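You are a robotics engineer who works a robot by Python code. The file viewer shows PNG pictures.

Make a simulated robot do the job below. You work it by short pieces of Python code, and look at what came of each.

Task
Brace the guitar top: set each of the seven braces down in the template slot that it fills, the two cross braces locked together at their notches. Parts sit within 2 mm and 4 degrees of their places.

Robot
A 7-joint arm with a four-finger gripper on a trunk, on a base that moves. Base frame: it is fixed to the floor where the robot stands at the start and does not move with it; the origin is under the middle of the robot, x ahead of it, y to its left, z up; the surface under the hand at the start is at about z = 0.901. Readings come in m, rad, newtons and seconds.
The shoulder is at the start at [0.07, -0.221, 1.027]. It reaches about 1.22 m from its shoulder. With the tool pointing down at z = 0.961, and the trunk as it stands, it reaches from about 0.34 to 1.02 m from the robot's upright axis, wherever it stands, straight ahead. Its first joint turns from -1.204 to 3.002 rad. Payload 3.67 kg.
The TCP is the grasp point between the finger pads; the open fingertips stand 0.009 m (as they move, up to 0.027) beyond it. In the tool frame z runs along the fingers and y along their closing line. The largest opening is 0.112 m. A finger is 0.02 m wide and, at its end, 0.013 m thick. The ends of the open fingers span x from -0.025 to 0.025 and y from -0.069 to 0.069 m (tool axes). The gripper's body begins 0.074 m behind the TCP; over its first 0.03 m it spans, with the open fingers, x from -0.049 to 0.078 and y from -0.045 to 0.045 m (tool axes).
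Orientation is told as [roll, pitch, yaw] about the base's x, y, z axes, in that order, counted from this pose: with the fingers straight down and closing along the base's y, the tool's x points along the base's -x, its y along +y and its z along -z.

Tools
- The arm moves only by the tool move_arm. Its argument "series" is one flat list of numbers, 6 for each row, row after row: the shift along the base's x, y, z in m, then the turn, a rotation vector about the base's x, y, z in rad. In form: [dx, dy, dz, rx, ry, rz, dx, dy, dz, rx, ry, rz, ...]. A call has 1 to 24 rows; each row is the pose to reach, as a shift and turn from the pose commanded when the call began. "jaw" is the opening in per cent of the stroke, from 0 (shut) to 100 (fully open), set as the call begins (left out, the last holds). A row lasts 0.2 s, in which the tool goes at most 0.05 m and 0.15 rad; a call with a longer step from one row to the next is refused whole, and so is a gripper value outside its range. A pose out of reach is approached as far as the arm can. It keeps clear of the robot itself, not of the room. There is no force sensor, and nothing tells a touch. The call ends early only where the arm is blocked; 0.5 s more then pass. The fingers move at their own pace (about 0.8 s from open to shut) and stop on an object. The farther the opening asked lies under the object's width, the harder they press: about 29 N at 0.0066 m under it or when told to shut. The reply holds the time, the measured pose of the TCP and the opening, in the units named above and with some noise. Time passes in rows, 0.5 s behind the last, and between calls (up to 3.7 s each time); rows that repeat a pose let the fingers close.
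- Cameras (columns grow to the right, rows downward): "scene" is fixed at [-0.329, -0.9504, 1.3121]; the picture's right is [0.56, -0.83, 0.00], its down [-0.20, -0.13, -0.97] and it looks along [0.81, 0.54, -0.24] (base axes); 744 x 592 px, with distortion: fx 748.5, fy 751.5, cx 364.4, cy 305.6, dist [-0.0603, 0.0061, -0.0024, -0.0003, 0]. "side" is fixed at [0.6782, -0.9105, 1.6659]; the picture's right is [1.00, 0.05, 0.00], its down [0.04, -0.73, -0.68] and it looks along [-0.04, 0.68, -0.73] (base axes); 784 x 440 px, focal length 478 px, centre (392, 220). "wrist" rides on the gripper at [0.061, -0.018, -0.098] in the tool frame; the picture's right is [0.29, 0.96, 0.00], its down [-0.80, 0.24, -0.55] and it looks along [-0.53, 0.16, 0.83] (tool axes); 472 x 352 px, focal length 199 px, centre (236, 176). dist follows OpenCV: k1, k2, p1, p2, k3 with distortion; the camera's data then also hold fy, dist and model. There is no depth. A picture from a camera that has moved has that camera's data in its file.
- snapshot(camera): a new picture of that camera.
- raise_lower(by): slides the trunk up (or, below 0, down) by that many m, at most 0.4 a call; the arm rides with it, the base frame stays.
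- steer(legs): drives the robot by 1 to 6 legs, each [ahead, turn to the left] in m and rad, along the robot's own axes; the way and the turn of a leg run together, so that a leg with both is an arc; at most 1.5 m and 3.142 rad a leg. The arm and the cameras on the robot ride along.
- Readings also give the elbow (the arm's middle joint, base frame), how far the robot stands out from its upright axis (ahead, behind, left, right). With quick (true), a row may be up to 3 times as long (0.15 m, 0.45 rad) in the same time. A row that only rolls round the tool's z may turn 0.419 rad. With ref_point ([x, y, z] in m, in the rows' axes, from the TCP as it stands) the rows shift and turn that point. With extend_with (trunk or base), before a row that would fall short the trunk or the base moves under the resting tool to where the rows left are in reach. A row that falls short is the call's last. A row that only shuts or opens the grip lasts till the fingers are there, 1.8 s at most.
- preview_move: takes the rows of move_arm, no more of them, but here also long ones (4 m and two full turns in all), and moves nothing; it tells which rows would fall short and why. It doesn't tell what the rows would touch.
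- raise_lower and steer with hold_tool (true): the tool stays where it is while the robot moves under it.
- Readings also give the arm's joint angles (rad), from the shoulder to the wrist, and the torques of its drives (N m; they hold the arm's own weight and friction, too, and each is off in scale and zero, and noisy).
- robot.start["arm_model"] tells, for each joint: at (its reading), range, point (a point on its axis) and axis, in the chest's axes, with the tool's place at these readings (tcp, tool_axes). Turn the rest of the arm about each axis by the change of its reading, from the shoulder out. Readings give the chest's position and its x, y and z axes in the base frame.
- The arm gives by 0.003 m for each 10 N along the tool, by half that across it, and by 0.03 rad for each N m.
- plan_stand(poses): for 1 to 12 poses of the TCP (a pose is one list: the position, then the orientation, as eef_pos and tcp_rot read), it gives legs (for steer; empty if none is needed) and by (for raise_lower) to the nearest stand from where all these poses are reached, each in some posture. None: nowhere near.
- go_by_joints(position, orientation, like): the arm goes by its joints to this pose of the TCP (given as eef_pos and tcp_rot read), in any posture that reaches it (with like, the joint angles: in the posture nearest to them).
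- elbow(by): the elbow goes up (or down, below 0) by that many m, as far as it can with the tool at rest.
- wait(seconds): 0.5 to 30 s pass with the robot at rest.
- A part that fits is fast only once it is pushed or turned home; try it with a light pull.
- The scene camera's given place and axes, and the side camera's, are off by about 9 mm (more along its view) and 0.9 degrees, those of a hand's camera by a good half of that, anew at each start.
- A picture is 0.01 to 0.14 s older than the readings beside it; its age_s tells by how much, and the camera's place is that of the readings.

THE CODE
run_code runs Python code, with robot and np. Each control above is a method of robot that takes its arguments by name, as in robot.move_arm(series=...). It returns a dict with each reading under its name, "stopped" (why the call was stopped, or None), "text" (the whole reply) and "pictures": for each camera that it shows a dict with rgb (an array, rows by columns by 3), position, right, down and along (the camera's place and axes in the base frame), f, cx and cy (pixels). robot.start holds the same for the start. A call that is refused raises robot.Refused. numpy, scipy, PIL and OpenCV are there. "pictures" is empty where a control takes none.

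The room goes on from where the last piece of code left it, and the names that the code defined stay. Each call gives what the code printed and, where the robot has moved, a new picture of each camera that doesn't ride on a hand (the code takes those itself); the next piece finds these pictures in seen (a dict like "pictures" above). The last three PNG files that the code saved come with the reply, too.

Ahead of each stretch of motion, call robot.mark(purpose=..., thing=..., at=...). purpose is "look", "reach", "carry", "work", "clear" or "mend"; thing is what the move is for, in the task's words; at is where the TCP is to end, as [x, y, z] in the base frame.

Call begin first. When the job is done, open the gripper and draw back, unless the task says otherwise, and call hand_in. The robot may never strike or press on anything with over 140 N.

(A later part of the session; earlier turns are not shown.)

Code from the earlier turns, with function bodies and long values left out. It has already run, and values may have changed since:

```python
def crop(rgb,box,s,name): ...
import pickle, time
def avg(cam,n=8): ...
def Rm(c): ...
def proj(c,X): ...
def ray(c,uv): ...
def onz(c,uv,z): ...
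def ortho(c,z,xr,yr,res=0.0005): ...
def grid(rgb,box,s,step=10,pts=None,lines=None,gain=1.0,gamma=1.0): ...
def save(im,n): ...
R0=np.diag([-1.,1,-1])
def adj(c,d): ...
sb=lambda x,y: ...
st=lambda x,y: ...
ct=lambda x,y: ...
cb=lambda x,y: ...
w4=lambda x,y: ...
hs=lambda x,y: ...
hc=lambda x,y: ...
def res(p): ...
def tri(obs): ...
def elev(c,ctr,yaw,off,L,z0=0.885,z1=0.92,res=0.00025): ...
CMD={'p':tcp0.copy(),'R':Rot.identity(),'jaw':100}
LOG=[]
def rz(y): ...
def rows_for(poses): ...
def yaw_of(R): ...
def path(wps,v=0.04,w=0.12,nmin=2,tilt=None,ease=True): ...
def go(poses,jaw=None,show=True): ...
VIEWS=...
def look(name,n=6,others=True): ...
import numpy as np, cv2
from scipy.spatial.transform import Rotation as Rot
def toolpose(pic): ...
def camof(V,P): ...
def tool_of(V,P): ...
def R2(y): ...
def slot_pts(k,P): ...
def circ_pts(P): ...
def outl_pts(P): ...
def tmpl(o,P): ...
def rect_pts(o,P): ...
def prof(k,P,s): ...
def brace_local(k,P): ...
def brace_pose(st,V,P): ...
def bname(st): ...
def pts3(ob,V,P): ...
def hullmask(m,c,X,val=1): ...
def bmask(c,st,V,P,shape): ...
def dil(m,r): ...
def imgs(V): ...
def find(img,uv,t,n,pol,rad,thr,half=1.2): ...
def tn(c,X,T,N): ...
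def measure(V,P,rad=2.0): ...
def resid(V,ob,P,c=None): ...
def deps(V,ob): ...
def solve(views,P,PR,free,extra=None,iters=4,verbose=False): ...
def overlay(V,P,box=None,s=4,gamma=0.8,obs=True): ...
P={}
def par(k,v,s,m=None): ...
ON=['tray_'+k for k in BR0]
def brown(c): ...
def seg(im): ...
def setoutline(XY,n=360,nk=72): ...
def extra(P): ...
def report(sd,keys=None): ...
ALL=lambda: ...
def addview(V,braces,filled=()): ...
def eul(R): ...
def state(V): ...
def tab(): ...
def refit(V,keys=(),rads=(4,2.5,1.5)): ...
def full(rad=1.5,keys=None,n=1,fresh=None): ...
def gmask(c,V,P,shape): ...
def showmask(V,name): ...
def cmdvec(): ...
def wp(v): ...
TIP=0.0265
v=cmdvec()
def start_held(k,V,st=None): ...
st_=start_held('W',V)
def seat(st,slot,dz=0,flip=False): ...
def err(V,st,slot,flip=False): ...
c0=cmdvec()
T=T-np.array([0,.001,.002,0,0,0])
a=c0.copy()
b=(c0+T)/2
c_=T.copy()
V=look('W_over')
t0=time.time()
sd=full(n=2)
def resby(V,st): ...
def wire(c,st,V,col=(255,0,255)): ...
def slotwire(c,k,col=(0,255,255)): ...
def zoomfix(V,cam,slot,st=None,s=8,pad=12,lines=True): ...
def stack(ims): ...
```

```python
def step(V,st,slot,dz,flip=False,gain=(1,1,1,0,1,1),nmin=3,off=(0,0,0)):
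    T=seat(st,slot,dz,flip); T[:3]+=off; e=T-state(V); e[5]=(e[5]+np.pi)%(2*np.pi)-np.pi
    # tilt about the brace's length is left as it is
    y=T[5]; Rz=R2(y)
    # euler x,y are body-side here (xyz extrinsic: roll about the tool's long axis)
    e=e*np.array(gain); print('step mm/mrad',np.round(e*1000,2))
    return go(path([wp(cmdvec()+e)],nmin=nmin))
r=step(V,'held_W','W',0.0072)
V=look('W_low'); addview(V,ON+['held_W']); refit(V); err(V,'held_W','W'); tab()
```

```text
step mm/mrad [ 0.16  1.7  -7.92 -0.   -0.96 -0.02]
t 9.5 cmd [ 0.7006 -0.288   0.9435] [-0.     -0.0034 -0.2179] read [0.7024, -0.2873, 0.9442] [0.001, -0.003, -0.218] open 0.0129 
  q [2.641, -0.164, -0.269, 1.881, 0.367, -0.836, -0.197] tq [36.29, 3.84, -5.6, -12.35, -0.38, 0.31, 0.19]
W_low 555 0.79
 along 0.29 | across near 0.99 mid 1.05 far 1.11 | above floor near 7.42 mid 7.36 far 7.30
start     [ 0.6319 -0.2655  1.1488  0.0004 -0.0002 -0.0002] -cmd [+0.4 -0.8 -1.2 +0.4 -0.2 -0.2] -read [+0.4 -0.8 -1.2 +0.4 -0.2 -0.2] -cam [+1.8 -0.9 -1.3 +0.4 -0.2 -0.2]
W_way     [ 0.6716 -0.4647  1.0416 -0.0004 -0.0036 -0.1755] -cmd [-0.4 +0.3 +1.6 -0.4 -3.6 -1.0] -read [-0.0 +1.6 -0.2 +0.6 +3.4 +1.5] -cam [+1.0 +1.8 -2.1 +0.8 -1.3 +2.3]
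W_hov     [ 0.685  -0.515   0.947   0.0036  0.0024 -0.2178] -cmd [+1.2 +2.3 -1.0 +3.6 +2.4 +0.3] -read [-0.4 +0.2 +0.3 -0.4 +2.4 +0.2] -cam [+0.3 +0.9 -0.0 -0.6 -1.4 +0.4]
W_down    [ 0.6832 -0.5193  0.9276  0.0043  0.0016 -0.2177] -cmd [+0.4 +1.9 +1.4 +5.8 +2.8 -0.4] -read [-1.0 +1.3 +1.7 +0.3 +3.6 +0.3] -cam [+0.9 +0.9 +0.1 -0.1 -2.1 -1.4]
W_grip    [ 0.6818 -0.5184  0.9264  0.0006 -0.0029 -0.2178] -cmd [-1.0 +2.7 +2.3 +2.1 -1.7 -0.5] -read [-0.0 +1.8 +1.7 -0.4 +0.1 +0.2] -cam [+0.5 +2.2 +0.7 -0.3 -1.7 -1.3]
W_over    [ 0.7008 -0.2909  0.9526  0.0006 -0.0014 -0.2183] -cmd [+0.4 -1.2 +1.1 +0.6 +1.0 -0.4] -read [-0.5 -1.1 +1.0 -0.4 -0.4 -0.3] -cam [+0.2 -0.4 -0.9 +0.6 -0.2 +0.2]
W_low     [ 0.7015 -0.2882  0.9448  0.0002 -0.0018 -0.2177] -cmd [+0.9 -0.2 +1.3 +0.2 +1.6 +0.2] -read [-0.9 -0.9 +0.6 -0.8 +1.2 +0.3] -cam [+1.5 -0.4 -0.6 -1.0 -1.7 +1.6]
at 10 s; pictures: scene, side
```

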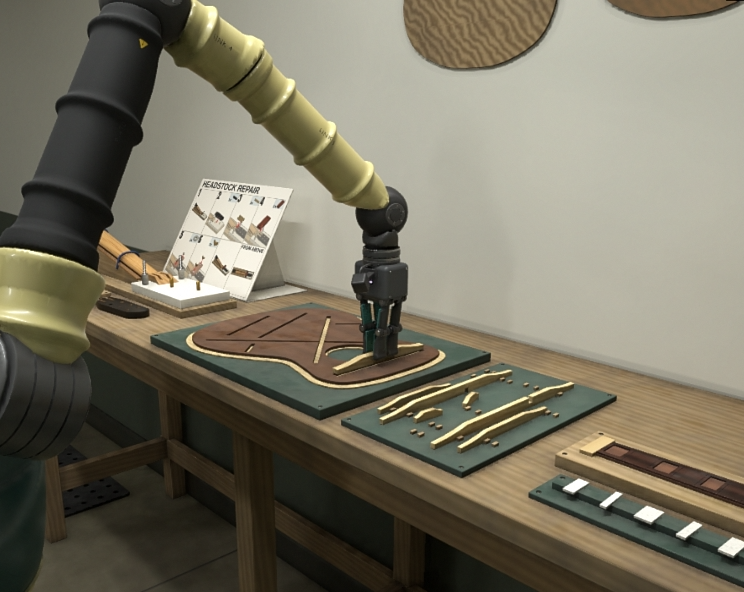

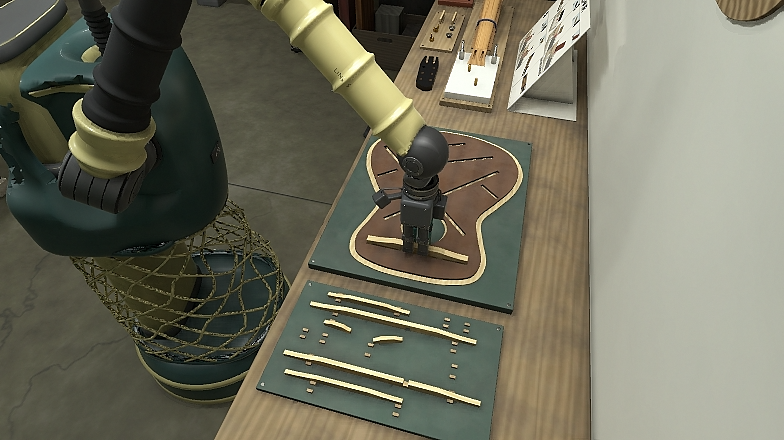

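```python
def enter(V,st,slot,dz,flip=False,g=1.0,hold=0.0063,off=(0,0,0)):
    T=seat(st,slot,dz,flip); T[:3]+=off; s=state(V); e=T-s; e[5]=(e[5]+np.pi)%(2*np.pi)-np.pi; e[3]=0; e[:2]*=g
    print('step mm/mrad',np.round(e*1000,2)); c0=cmdvec(); a=c0+e; b=a.copy(); b[2]=min(c0[2],a[2]+hold-dz); m=(a+b)/2
    return go([(x[:3],Rot.from_euler('xyz',x[3:])) for x in(b,m,a)])
r=enter(V,'held_W','W',0.004)
V=look('W_in'); addview(V,ON+['held_W']); refit(V); err(V,'held_W','W'); tab(); resby(V,'held_W')
save(overlay(V,P,(140,0,380,290),5),'a.png')
```

```text
step mm/mrad [-0.53 -0.95 -3.36  0.   -0.57 -0.57]
t 10.3 cmd [ 0.7001 -0.2889  0.9402] [-0.     -0.004  -0.2185] read [0.6995, -0.2875, 0.9408] [-0.001, 0.0, -0.219] open 0.0129 
  q [2.639, -0.164, -0.269, 1.885, 0.365, -0.833, -0.197] tq [32.49, 3.2, -4.59, -10.29, -0.31, 0.14, 0.19]
W_in 551 0.84
 along -1.08 | across near 0.37 mid 0.43 far 0.49 | above floor near 5.45 mid 5.19 far 4.93
start     [ 0.6319 -0.2655  1.1488  0.0004 -0.0002 -0.0002] -cmd [+0.4 -0.8 -1.2 +0.4 -0.2 -0.2] -read [+0.4 -0.8 -1.2 +0.4 -0.2 -0.2] -cam [+1.8 -0.9 -1.3 +0.4 -0.2 -0.2]
W_way     [ 0.6716 -0.4647  1.0416 -0.0004 -0.0036 -0.1755] -cmd [-0.4 +0.3 +1.6 -0.4 -3.6 -1.0] -read [-0.0 +1.6 -0.2 +0.6 +3.4 +1.5] -cam [+1.0 +1.8 -2.1 +0.8 -1.3 +2.3]
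W_hov     [ 0.685  -0.515   0.947   0.0036  0.0024 -0.2178] -cmd [+1.2 +2.3 -1.0 +3.6 +2.4 +0.3] -read [-0.4 +0.2 +0.3 -0.4 +2.4 +0.2] -cam [+0.3 +0.9 -0.0 -0.6 -1.4 +0.4]
W_down    [ 0.6832 -0.5193  0.9276  0.0043  0.0016 -0.2177] -cmd [+0.4 +1.9 +1.4 +5.8 +2.8 -0.4] -read [-1.0 +1.3 +1.7 +0.3 +3.6 +0.3] -cam [+0.9 +0.9 +0.1 -0.1 -2.1 -1.4]
W_grip    [ 0.6818 -0.5184  0.9264  0.0006 -0.0029 -0.2178] -cmd [-1.0 +2.7 +2.3 +2.1 -1.7 -0.5] -read [-0.0 +1.8 +1.7 -0.4 +0.1 +0.2] -cam [+0.5 +2.2 +0.7 -0.3 -1.7 -1.3]
W_over    [ 0.7008 -0.2909  0.9526  0.0006 -0.0014 -0.2183] -cmd [+0.4 -1.2 +1.1 +0.6 +1.0 -0.4] -read [-0.5 -1.1 +1.0 -0.4 -0.4 -0.3] -cam [+0.2 -0.4 -0.9 +0.6 -0.2 +0.2]
W_low     [ 0.7015 -0.2882  0.9448  0.0002 -0.0018 -0.2177] -cmd [+0.9 -0.2 +1.3 +0.2 +1.6 +0.2] -read [-0.9 -0.9 +0.6 -0.8 +1.2 +0.3] -cam [+1.5 -0.4 -0.6 -1.0 -1.7 +1.6]
W_in      [ 0.7001 -0.2885  0.9426 -0.0006  0.0002 -0.2177] -cmd [+0.0 +0.4 +2.5 -0.6 +4.1 +0.8] -read [+0.6 -1.0 +1.8 +0.4 +0.2 +1.3] -cam [+0.5 -1.4 -0.5 +0.1 -1.9 -0.2]
W_in -85/6:0.06 -81/6:0.07 -77/6:-0.05 -73/6:-0.09 -69/6:-0.02 -65/6:0.07 -61/6:0.16 -58/6:0.08 -54/6:0.12 -50/6:-0.06 -46/6:0.08 -42/6:0.03 -38/6:0.06 -34/6:0.01 -30/6:-0.07 34/6:0.07 38/6:-0.06 42/6:0.06 46/6:0.00 50/6:-0.04 54/6:-0.09 58/6:-0.01 61/6:-0.19 65/6:-0.19 69/6:-0.07 73/6:-0.10 77/6:-0.17 81/6:-0.05 85/6:-0.04 89/6:-0.05 93/6:-0.08 97/6:-0.19 101/6:-0.24 -81/-6:-0.01 -77/-6:-0.01 -73/-6:0.02 -69/-6:-0.07 -65/-6:-0.09 -61/-6:-0.06 -58/-6:-0.02 -54/-6:0.07 -50/-6:-0.05 -46/-6:-0.16 -42/-6:-0.09 -38/-6:-0.18 -34/-6:-0.13 -30/-6:-0.04 104/-3:-0.23 104/0:-0.05 104/3:-0.27
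at 10 s; pictures: scene, side, a.png
```

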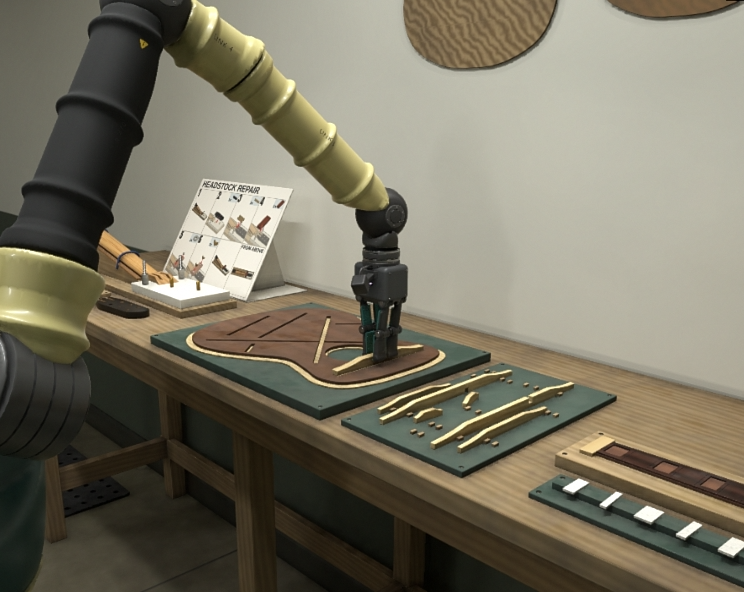

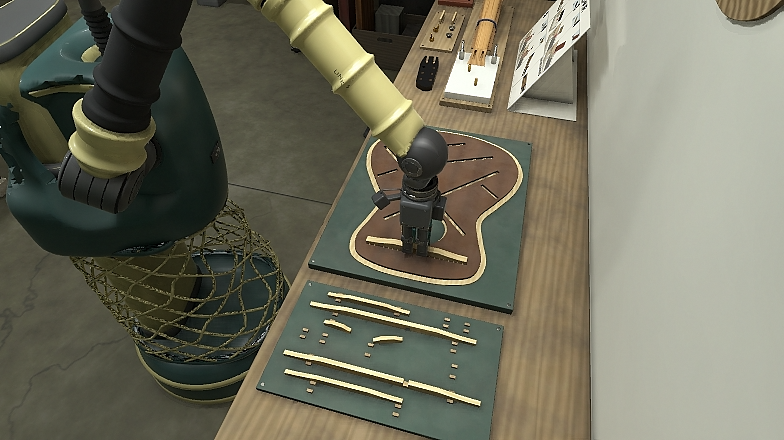

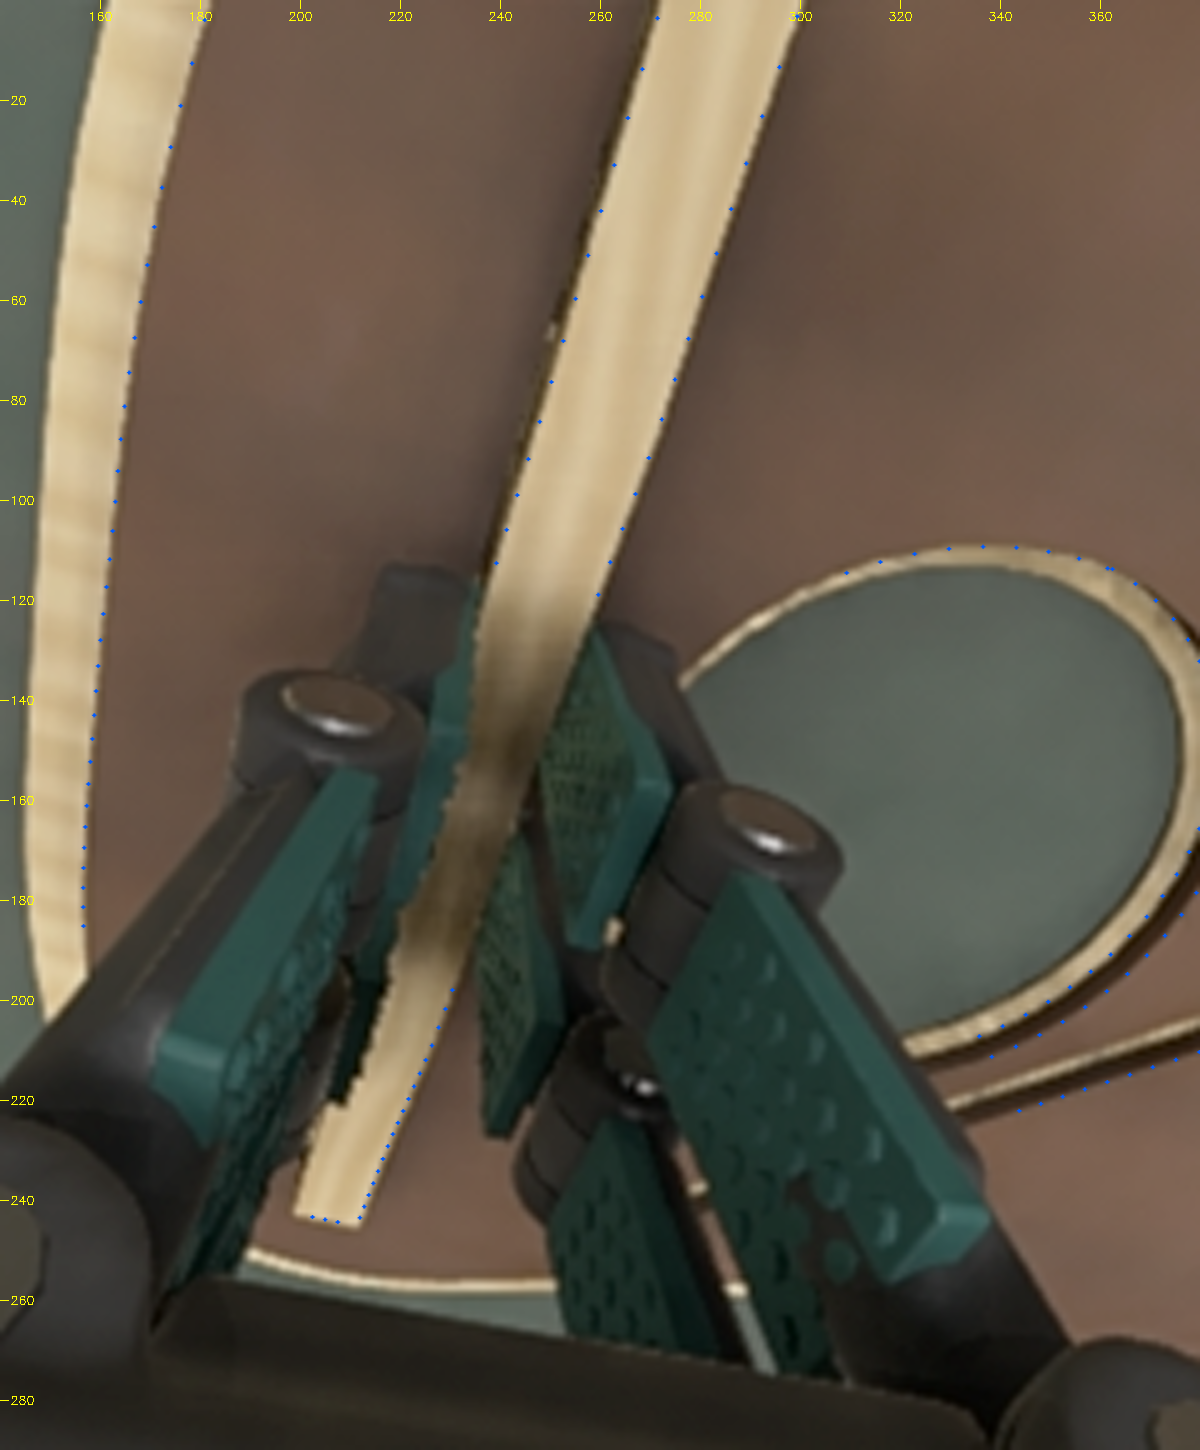

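```python
def nudge(slot,al,ac,dz=0,dyaw=0,dpitch=0,flip=False,n=2):
    Rs=R2(P['slot_'+slot][2]-(np.pi if flip else 0)); v=cmdvec(); v[:3]+=Rs@np.array([al,ac,dz])*1e-3; v[5]+=dyaw*1e-3; v[4]+=dpitch*1e-3
    return go(path([wp(v)],nmin=n))
r=nudge('W',1.2,-0.5)
V=look('W_in2'); addview(V,ON+['held_W']); refit(V); err(V,'held_W','W'); print(state(V)-cmdvec())
```

```text
t 10.8 cmd [ 0.7011 -0.2897  0.9402] [-0.     -0.004  -0.2185] read [0.7002, -0.2874, 0.9402] [-0.002, 0.003, -0.217] open 0.0129 
  q [2.635, -0.164, -0.269, 1.88, 0.365, -0.84, -0.195] tq [34.33, 3.28, -5.2, -12.48, -0.23, 0.66, 0.2]
W_in2 542 0.85
 along -1.06 | across near 0.56 mid 0.49 far 0.41 | above floor near 4.83 mid 3.90 far 2.97
[-0.0008  0.0012  0.0012 -0.0014  0.0105 -0.0005]
at 11 s; pictures: scene, side
```

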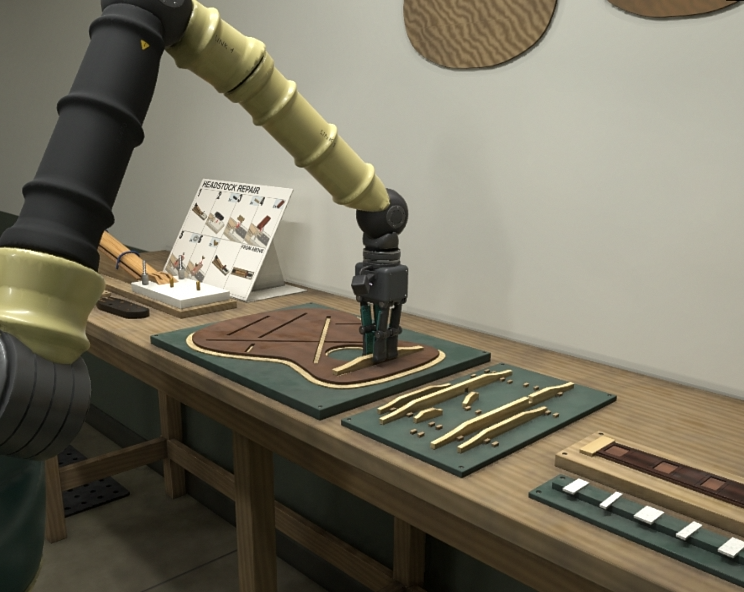

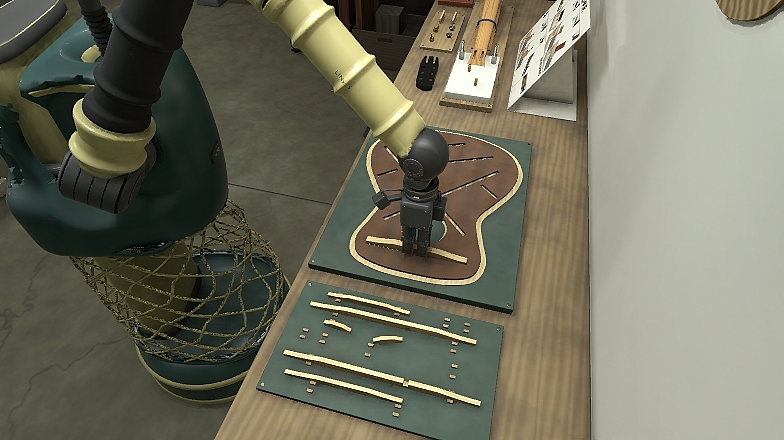

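```python
r=nudge('W',0.6,0,0.5)
V=look('W_in3'); addview(V,ON+['held_W']); refit(V); err(V,'held_W','W'); print(state(V)-cmdvec())
```

```text
t 11.5 cmd [ 0.7017 -0.2898  0.9407] [-0.     -0.004  -0.2185] read [0.7016, -0.2885, 0.9399] [0.001, 0.003, -0.213] open 0.0129 
  q [2.635, -0.159, -0.269, 1.881, 0.365, -0.834, -0.199] tq [36.77, 3.46, -6.07, -13.68, -0.42, 1.09, 0.29]
W_in3 536 0.88
 along 0.19 | across near 0.01 mid 0.19 far 0.37 | above floor near 4.03 mid 3.54 far 3.04
[-0.0004  0.0007  0.0003  0.0005  0.0064  0.0019]
at 11 s; pictures: scene, side
```

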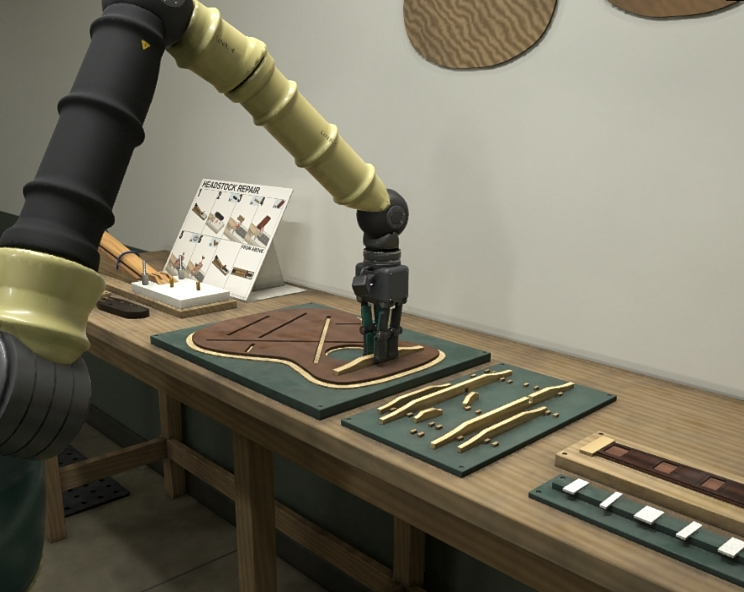

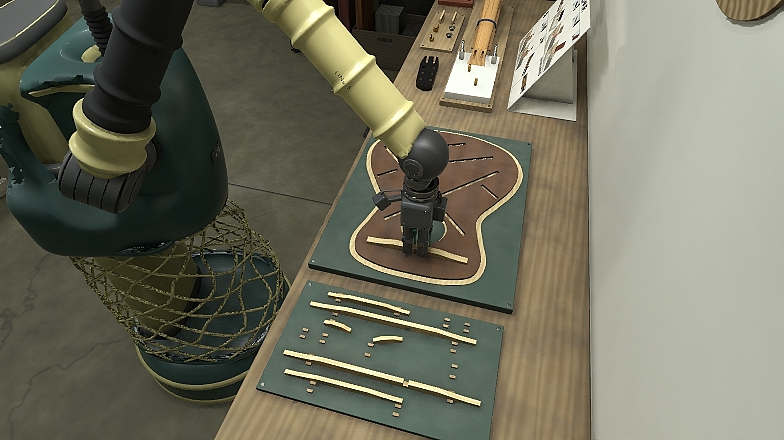

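```python
r=nudge('W',-1.4,0,-4.8,n=3)
V=look('W_seat'); addview(V,ON+['held_W']); refit(V); err(V,'held_W','W'); print(state(V)-cmdvec())
save(stack([zoomfix(V,'side','W','held_W',12,lines=False),zoomfix(V,'scene','W','held_W',12,lines=False)]),'a.png')
```

```text
t 12.5 cmd [ 0.7004 -0.2895  0.9359] [-0.     -0.004  -0.2185] read [0.701, -0.2875, 0.9365] [0.001, -0.006, -0.218] open 0.0129 
  q [2.634, -0.159, -0.265, 1.887, 0.367, -0.819, -0.199] tq [36.08, 3.1, -5.66, -12.39, -0.51, 0.55, 0.2]
W_seat 524 0.95
 along 0.16 | across near -0.12 mid -0.12 far -0.11 | above floor near -0.11 mid 0.03 far 0.17
[0.0007 0.0002 0.0016 0.0003 0.0003 0.0002]
at 12 s; pictures: scene, side, a.png
```

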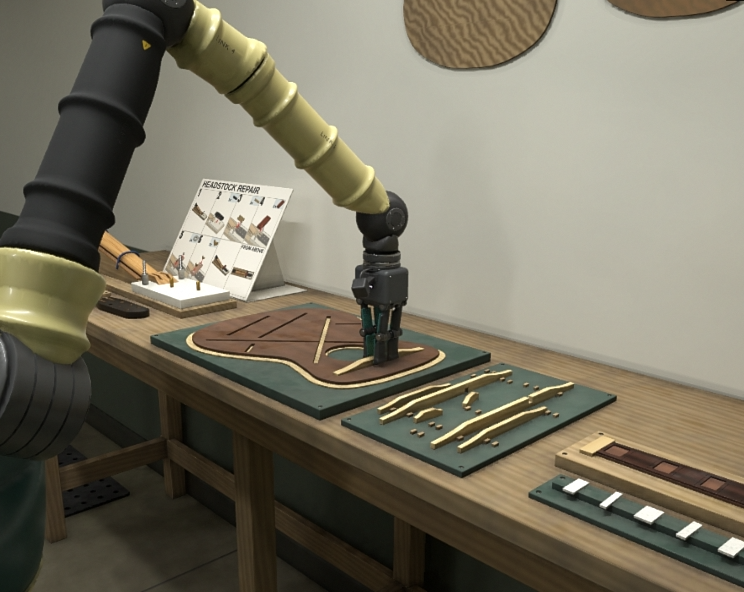

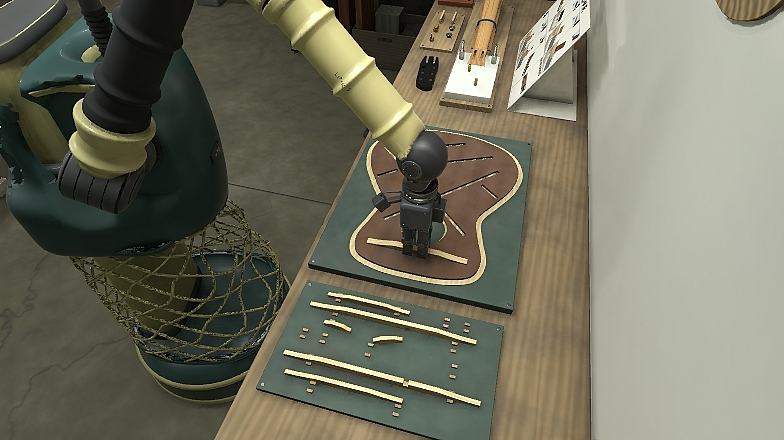

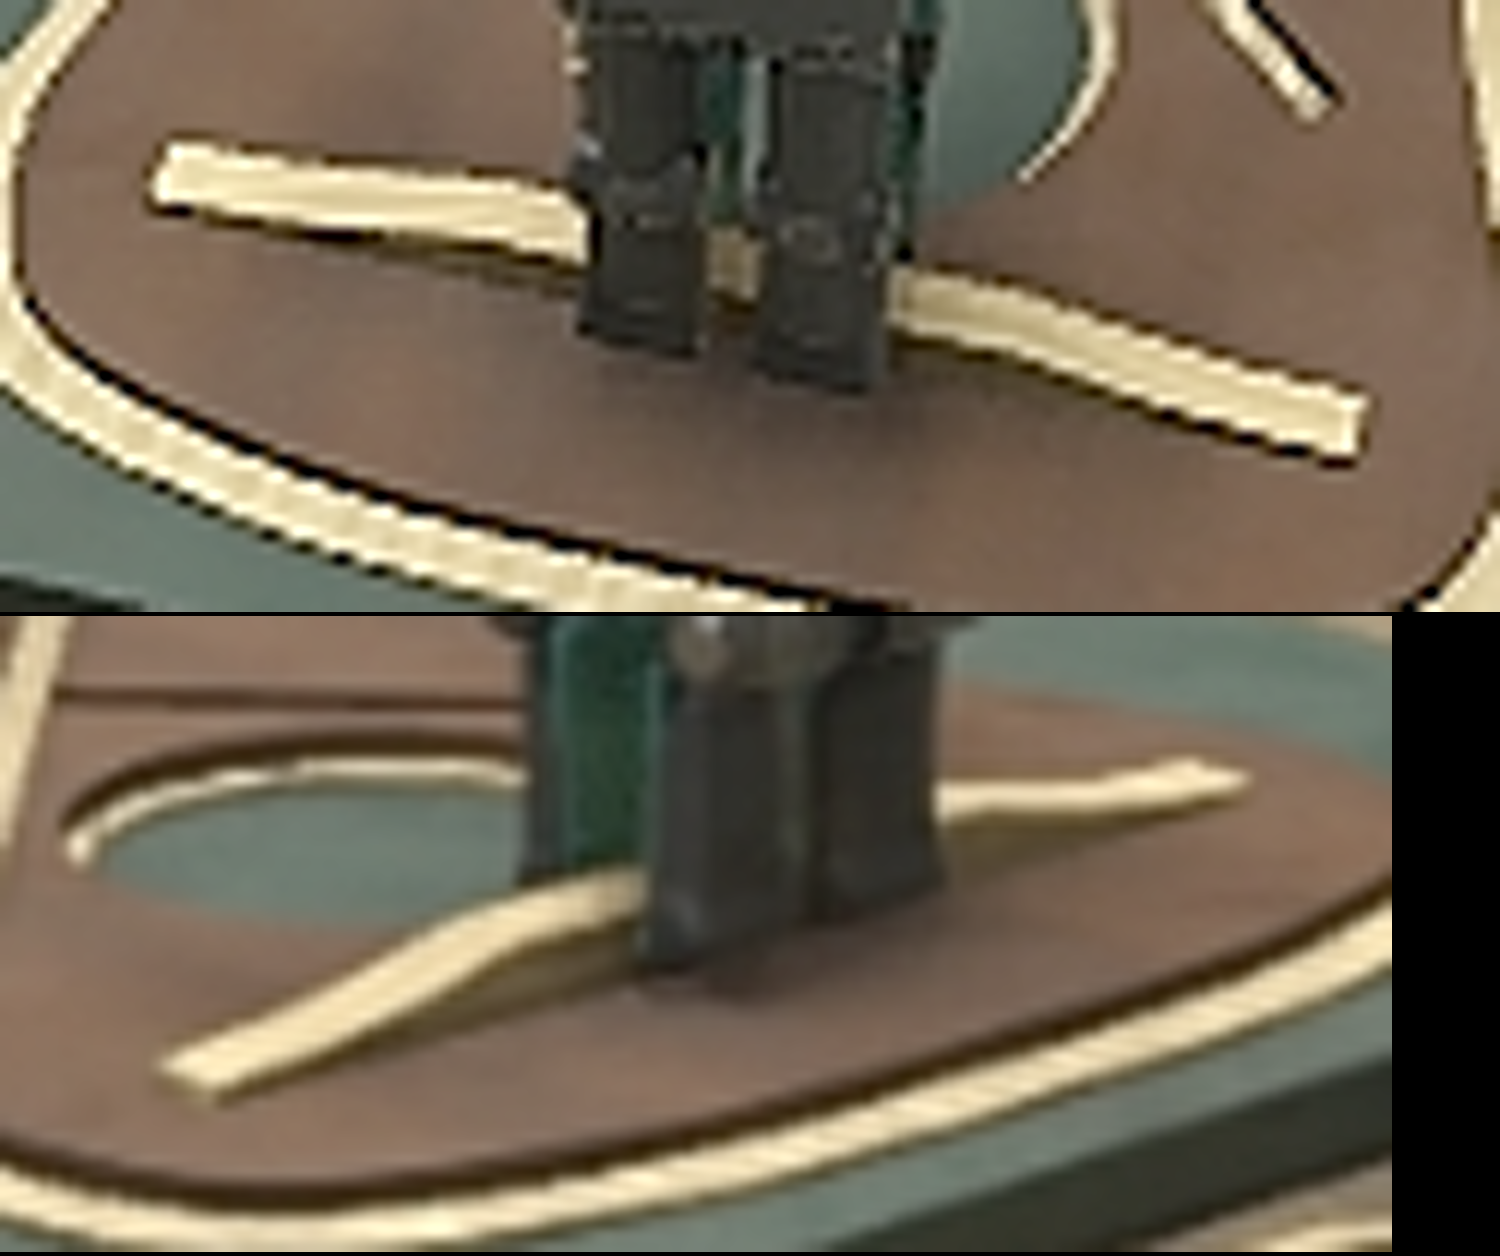

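```python
FILLED=[]
def release(k,slot,thing,jaw=18,flip=False,up=0.03):
    c0=cmdvec(); a=c0.copy(); a[2]+=up
    robot.mark(purpose='clear',thing=thing,at=[float(x) for x in a[:3]])
    P0=(c0[:3],CMD['R'])
    r=go([P0,P0]+[(c0[:3]+[0,0,up*f],CMD['R']) for f in(0.15,0.55,1)],jaw=jaw)
    s=P['slot_'+slot]; par('set_'+k,[s[0],s[1],s[2]-(np.pi if flip else 0),0,0,0],[.002,.002,.02,.003,.01,.02])
    ON.append('set_'+k); FILLED.append(slot)
    V=look(k+'_off'); addview(V,ON,FILLED); refit(V); sd=refit(V,['set_'+k],rads=(2,1.5)); err(V,'set_'+k,slot,flip); return V
def reach(k,thing,al=0.0,jaw=14,e=(0.0008,0.0018,0.001),zt=0.985,hov=0.017,yaw_add=0,lat=0):
    q=P['tray_'+k]; ctr=np.r_[q[:2],0]+R2(q[2])@[al,lat,0]; zg=P['z'][3]+0.0075+TIP
    robot.mark(purpose='reach',thing=thing,at=[float(ctr[0]),float(ctr[1]),float(zg)])
    T=np.array([ctr[0]-e[0],ctr[1]-e[1],zg+hov-e[2],0,0,q[2]+yaw_add]); c0=cmdvec(); b=(c0+T)/2; b[2]=max(zt,c0[2]); a=T.copy(); a[2]+=0.022; a[:2]+=(c0[:2]-T[:2])*0.02; s=T.copy(); s[2]+=0.008
    ps=path([wp(b),wp(a),wp(s)],v=0.042,w=0.125)
    ps+=[(T[:3]+[0,0,h],rz(T[5])) for h in(0.004,0.0)]
    r=go(ps,jaw=jaw)
    V=look(k+'_hov'); addview(V,ON,FILLED); refit(V); print('state-cmd',state(V)-cmdvec()); return V
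V=release('W','W','wide transverse brace')
save(overlay(V,P),'a.png')
V=reach('s2','short finger brace')
sd=full(fresh=VIEWS[-2:]); report(sd,['z','tray_s2','sh_s2','set_W','slot_W','sh_W'])
save(overlay(V,P),'b.png')
```

```text
t 14.3 cmd [ 0.7004 -0.2895  0.9659] [-0.     -0.004  -0.2185] read [0.7019, -0.2887, 0.9678] [0.002, -0.004, -0.218] open 0.0194 
  q [2.667, -0.175, -0.281, 1.871, 0.367, -0.874, -0.201] tq [35.02, 3.87, -5.56, -12.72, -0.43, 0.21, 0.28]
W_off 721 0.68
W_off 720 0.56
 along 0.05 | across near -0.22 mid -0.16 far -0.10 | above floor near -0.83 mid -0.49 far -0.16
t 16.6 cmd [ 0.6529 -0.4865  0.9404] [0.     0.     0.0829] read [0.6523, -0.4855, 0.9392] [0.003, 0.003, 0.087] open 0.0157 
  q [2.676, 0.131, -0.433, 1.869, 0.117, -0.803, -0.611] tq [33.39, -9.19, -1.35, -12.46, -0.38, 0.26, 0.24]
s2_hov 493 0.63
state-cmd [-0.0007  0.0016  0.0009  0.0041  0.0024  0.0028]
[('start', 1256, 0.54), ('W_way', 1134, 0.66), ('W_hov', 524, 0.51), ('W_down', 444, 0.51), ('W_grip', 419, 0.48), ('W_over', 603, 0.55), ('W_low', 555, 0.64), ('W_in', 551, 0.66), ('W_in2', 542, 0.69), ('W_in3', 536, 0.73), ('W_seat', 524, 0.76), ('W_off', 720, 0.46), ('s2_hov', 492, 0.54), ('side0', 1425, 0.19), ('scene0', 1498, 0.3)]
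z [0.9068 0.9013 0.898  0.8901] +- [0.36 0.37 0.37 0.37]
tray_s2 [ 0.6537 -0.4847  0.083 ] +- [0.37 0.3  2.11]
sh_s2 [0.0519 0.0066 0.0139 0.0085 0.0148] +- [0.3  0.05 0.16 0.2  0.4 ]
set_W [ 0.7018 -0.2888 -0.2191 -0.0006  0.0076  0.0008] +- [0.51 0.28 1.34 0.14 4.98 2.9 ]
slot_W [ 0.7012 -0.2887 -0.2205  0.2085  0.0141] +- [0.31 0.26 1.28 0.48 0.1 ]
sh_W [0.2085 0.0127 0.0169 0.0082 0.0577] +- [0.38 0.04 0.11 0.15 0.48]
at 17 s; pictures: scene, side, a.png, b.png
```

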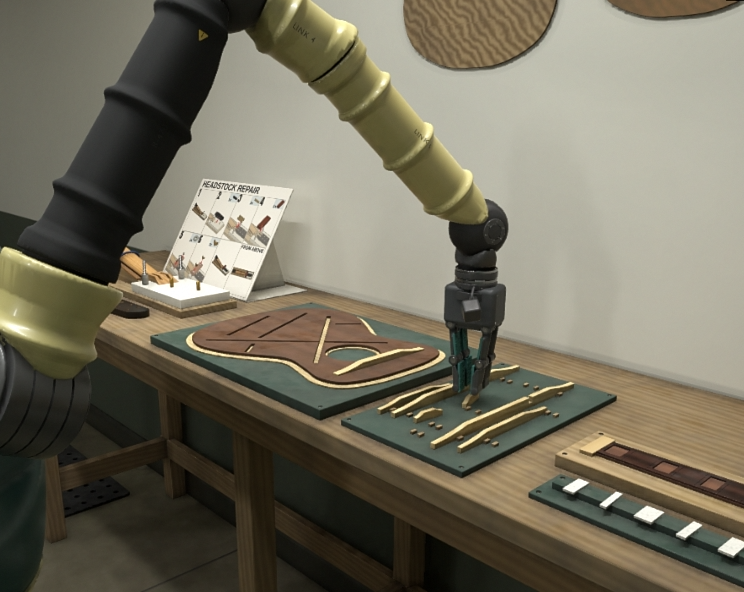

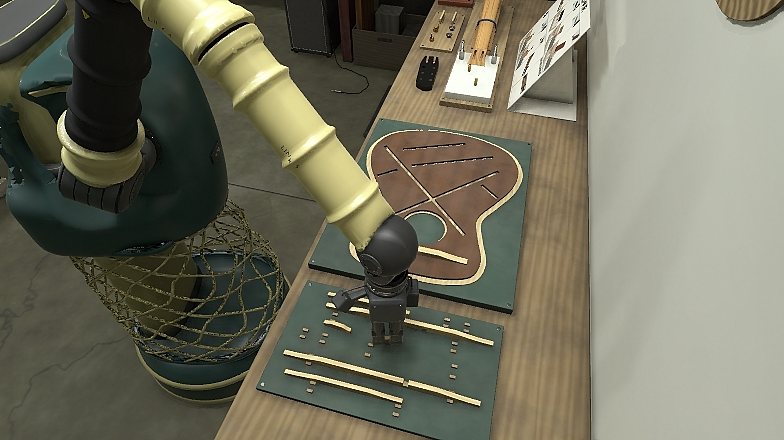

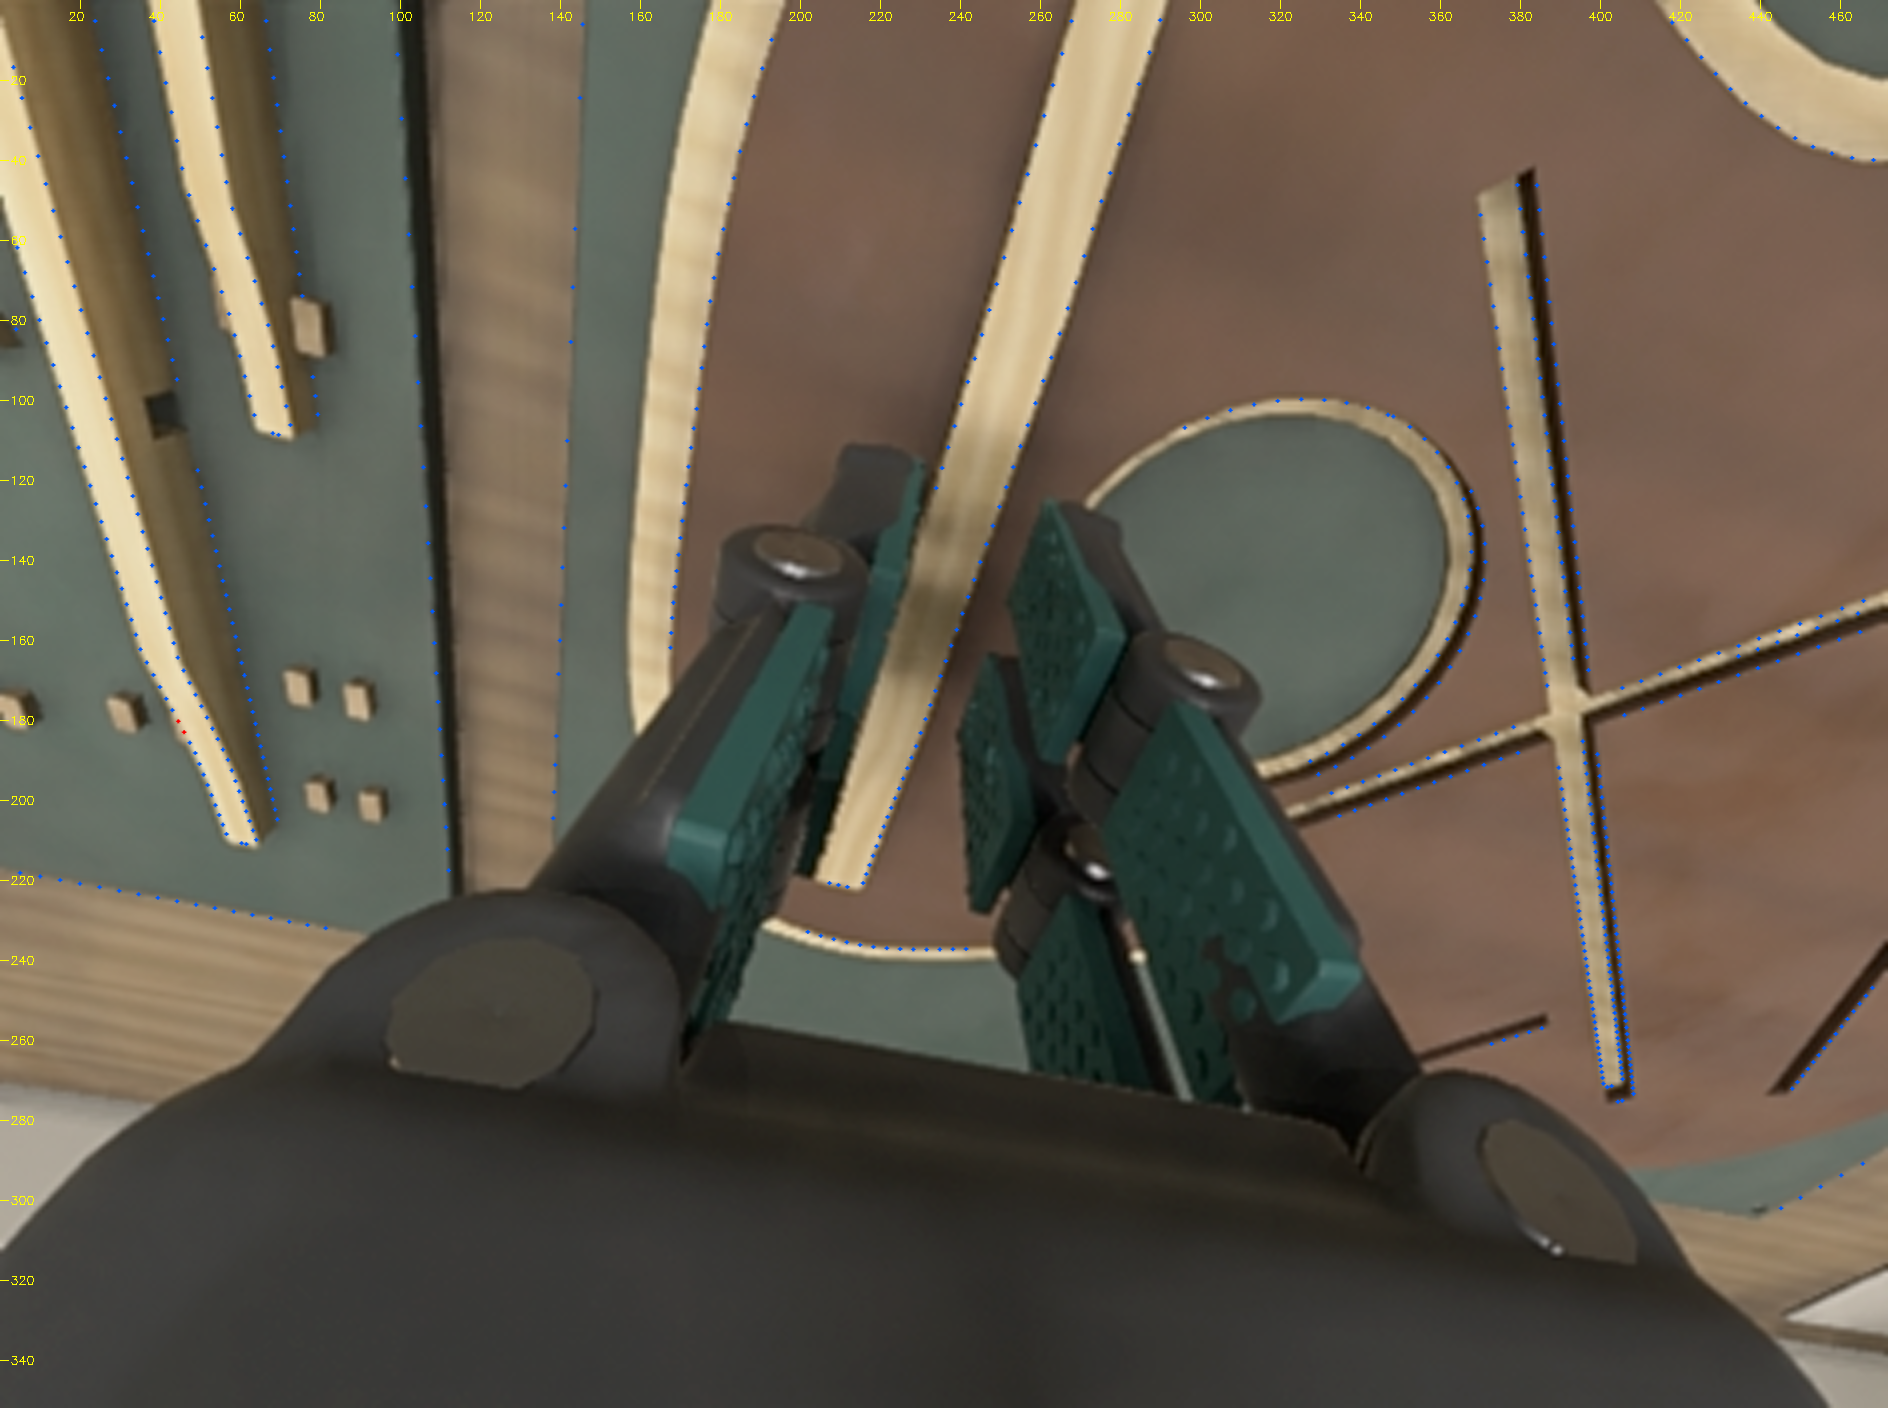

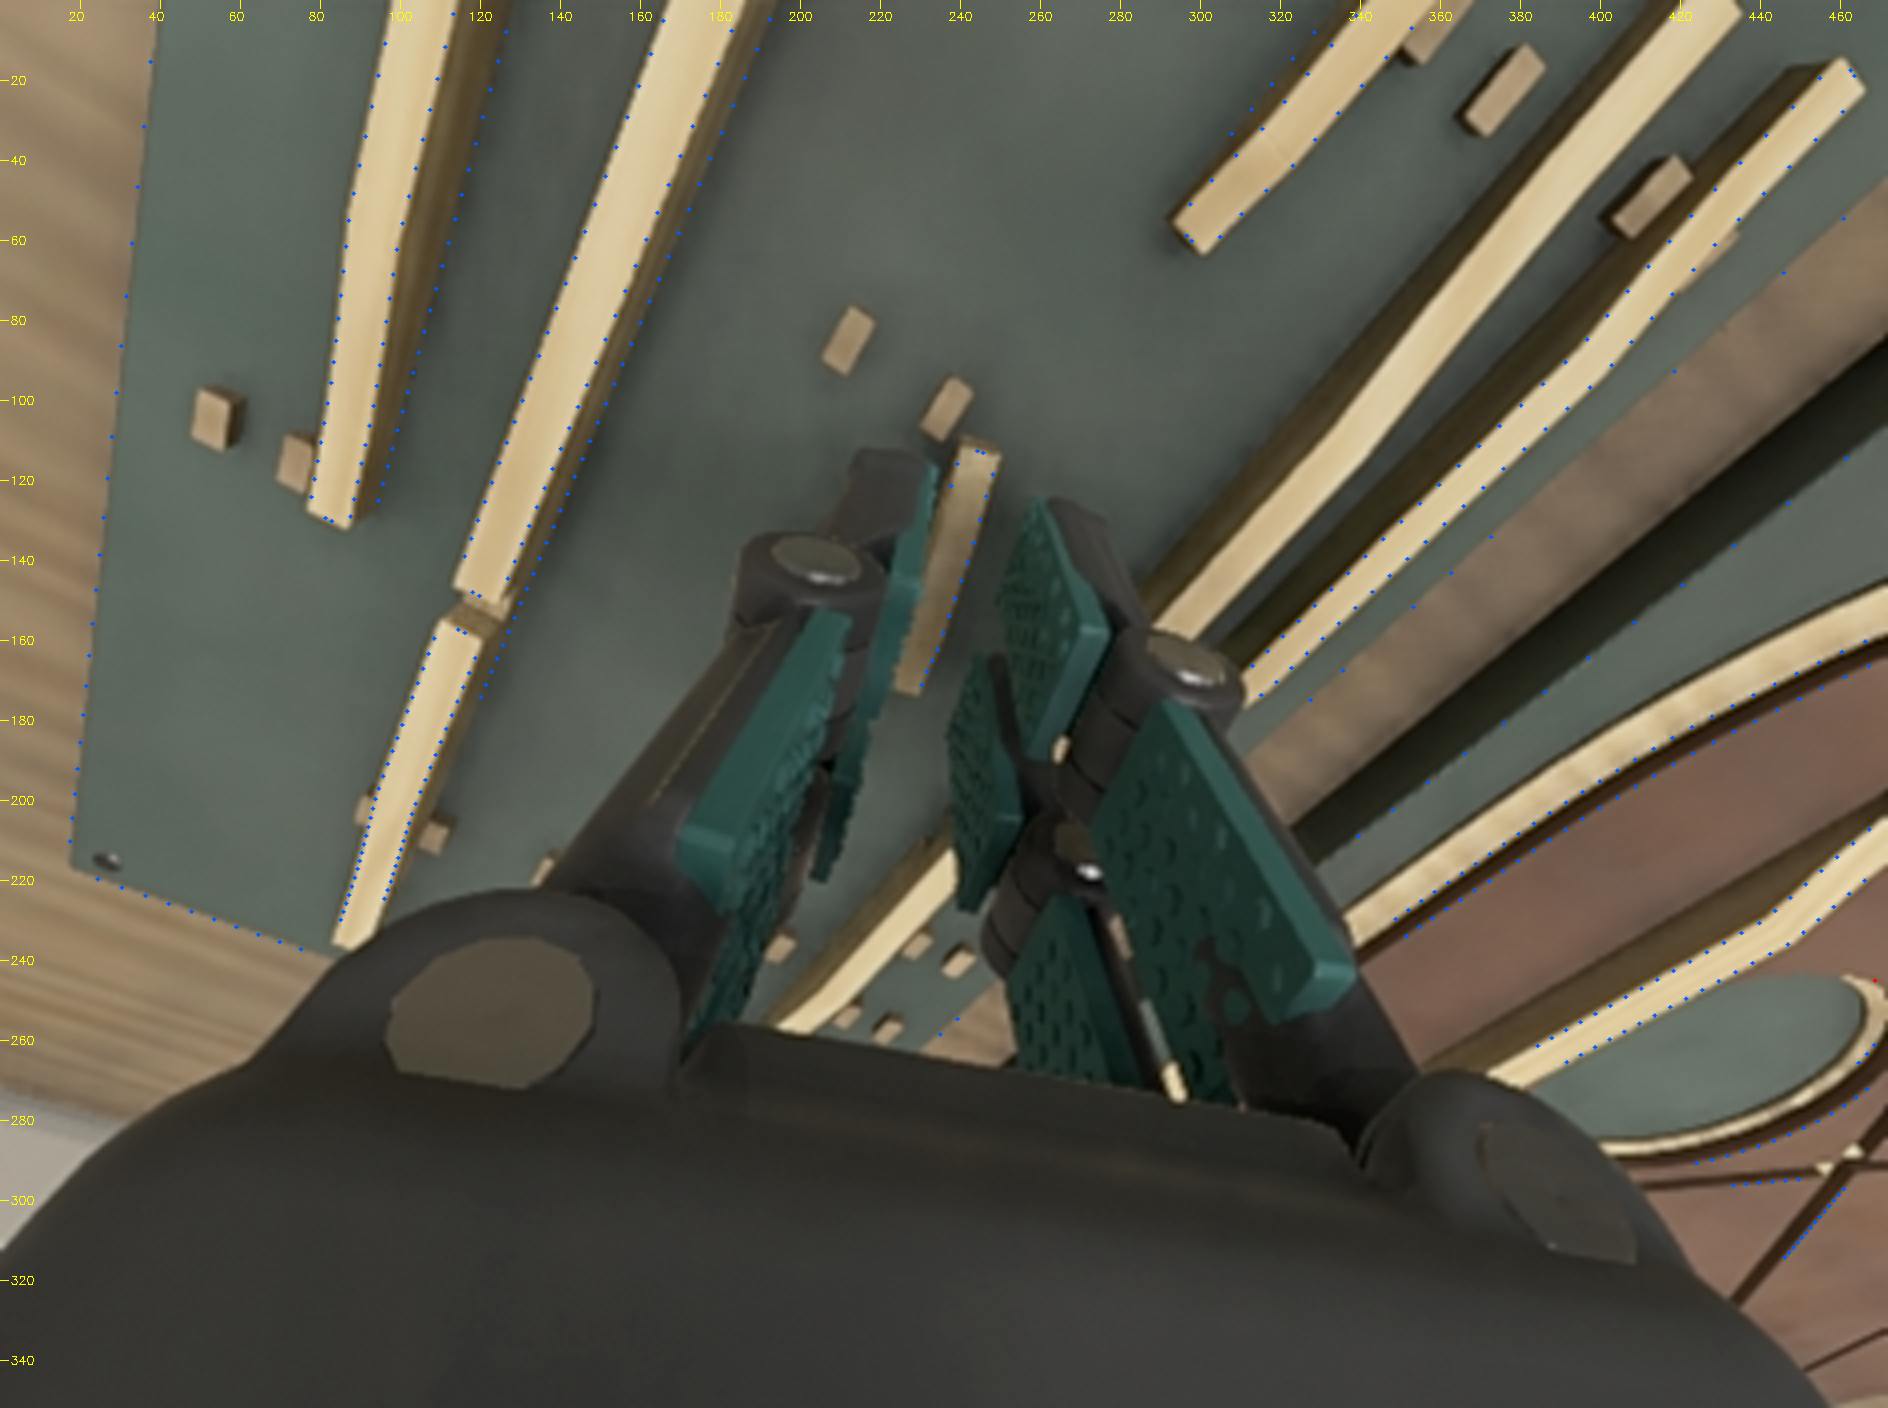

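```python
Va,Vb=VIEWS[-2],VIEWS[-1]
save(stack([grid(Va['side']['rgb'],(250,270,520,400),5),grid(Vb['side']['rgb'],(250,270,520,400),5)]),'a.png')
save(stack([grid(Va['scene']['rgb'],(330,345,630,485),5),grid(Vb['scene']['rgb'],(330,345,630,485),5)]),'b.png')
sv=dict(CMD); CMD['p']=Va['cmd'][0].copy(); CMD['R']=Rot.from_euler('xyz',Va['cmd'][1])
T=np.r_[Vb['cmd'][0],Vb['cmd'][1]]; c0=cmdvec(); b=(c0+T)/2; b[2]=.985; a=T.copy(); a[2]+=0.022; a[:2]+=(c0[:2]-T[:2])*0.02; s=T.copy(); s[2]+=0.008
for p_,R_ in path([wp(b),wp(a),wp(s)],v=0.042,w=0.125): print(p_,R_.as_euler('xyz'))
CMD.update(sv)
print(LOG[-1][2]['text'])
```

```text
[ 0.6972 -0.3024  0.9708] [-0.     -0.0037 -0.1991]
[ 0.6908 -0.329   0.9785] [-0.     -0.0032 -0.1589]
[ 0.6826 -0.363   0.9839] [-0.     -0.0025 -0.1066]
[ 0.6743 -0.3975  0.9848] [-0.     -0.0018 -0.0525]
[ 0.6661 -0.4318  0.9811] [-0.     -0.001   0.0072]
[ 0.658  -0.4652  0.9727] [-0.     -0.0003  0.0636]
[ 0.6534 -0.4843  0.9588] [0.     0.     0.0829]
[ 0.6529 -0.4865  0.9484] [0.     0.     0.0829]
time_s: 16.6
eef_pos: [0.6523, -0.4855, 0.9392]
tcp_rot: [0.003, 0.003, 0.087]
opening: 0.0157
joint angles: [2.676, 0.131, -0.433, 1.869, 0.117, -0.803, -0.611]
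joint torques: [33.39, -9.19, -1.35, -12.46, -0.38, 0.26, 0.24]
elbow: [0.3277, -0.3059, 1.4695]
joints allow a turn about the tool's z of: [2.618, -3.316]
trunk travel left (down, up): [-0.475, 0.365]
robot x, y, heading: [-0.0008, -0.0015, 0.003]
stands out: [0.722, 0.28, 0.3, 0.552]
chest position: [0.0001, -0.0007, 1.0262]
chest axes: [[1.0, -0.0001, -0.0002], [0.0001, 1.0, 0.0006], [0.0002, -0.0006, 1.0]]
at 17 s; pictures: a.png, b.png
```

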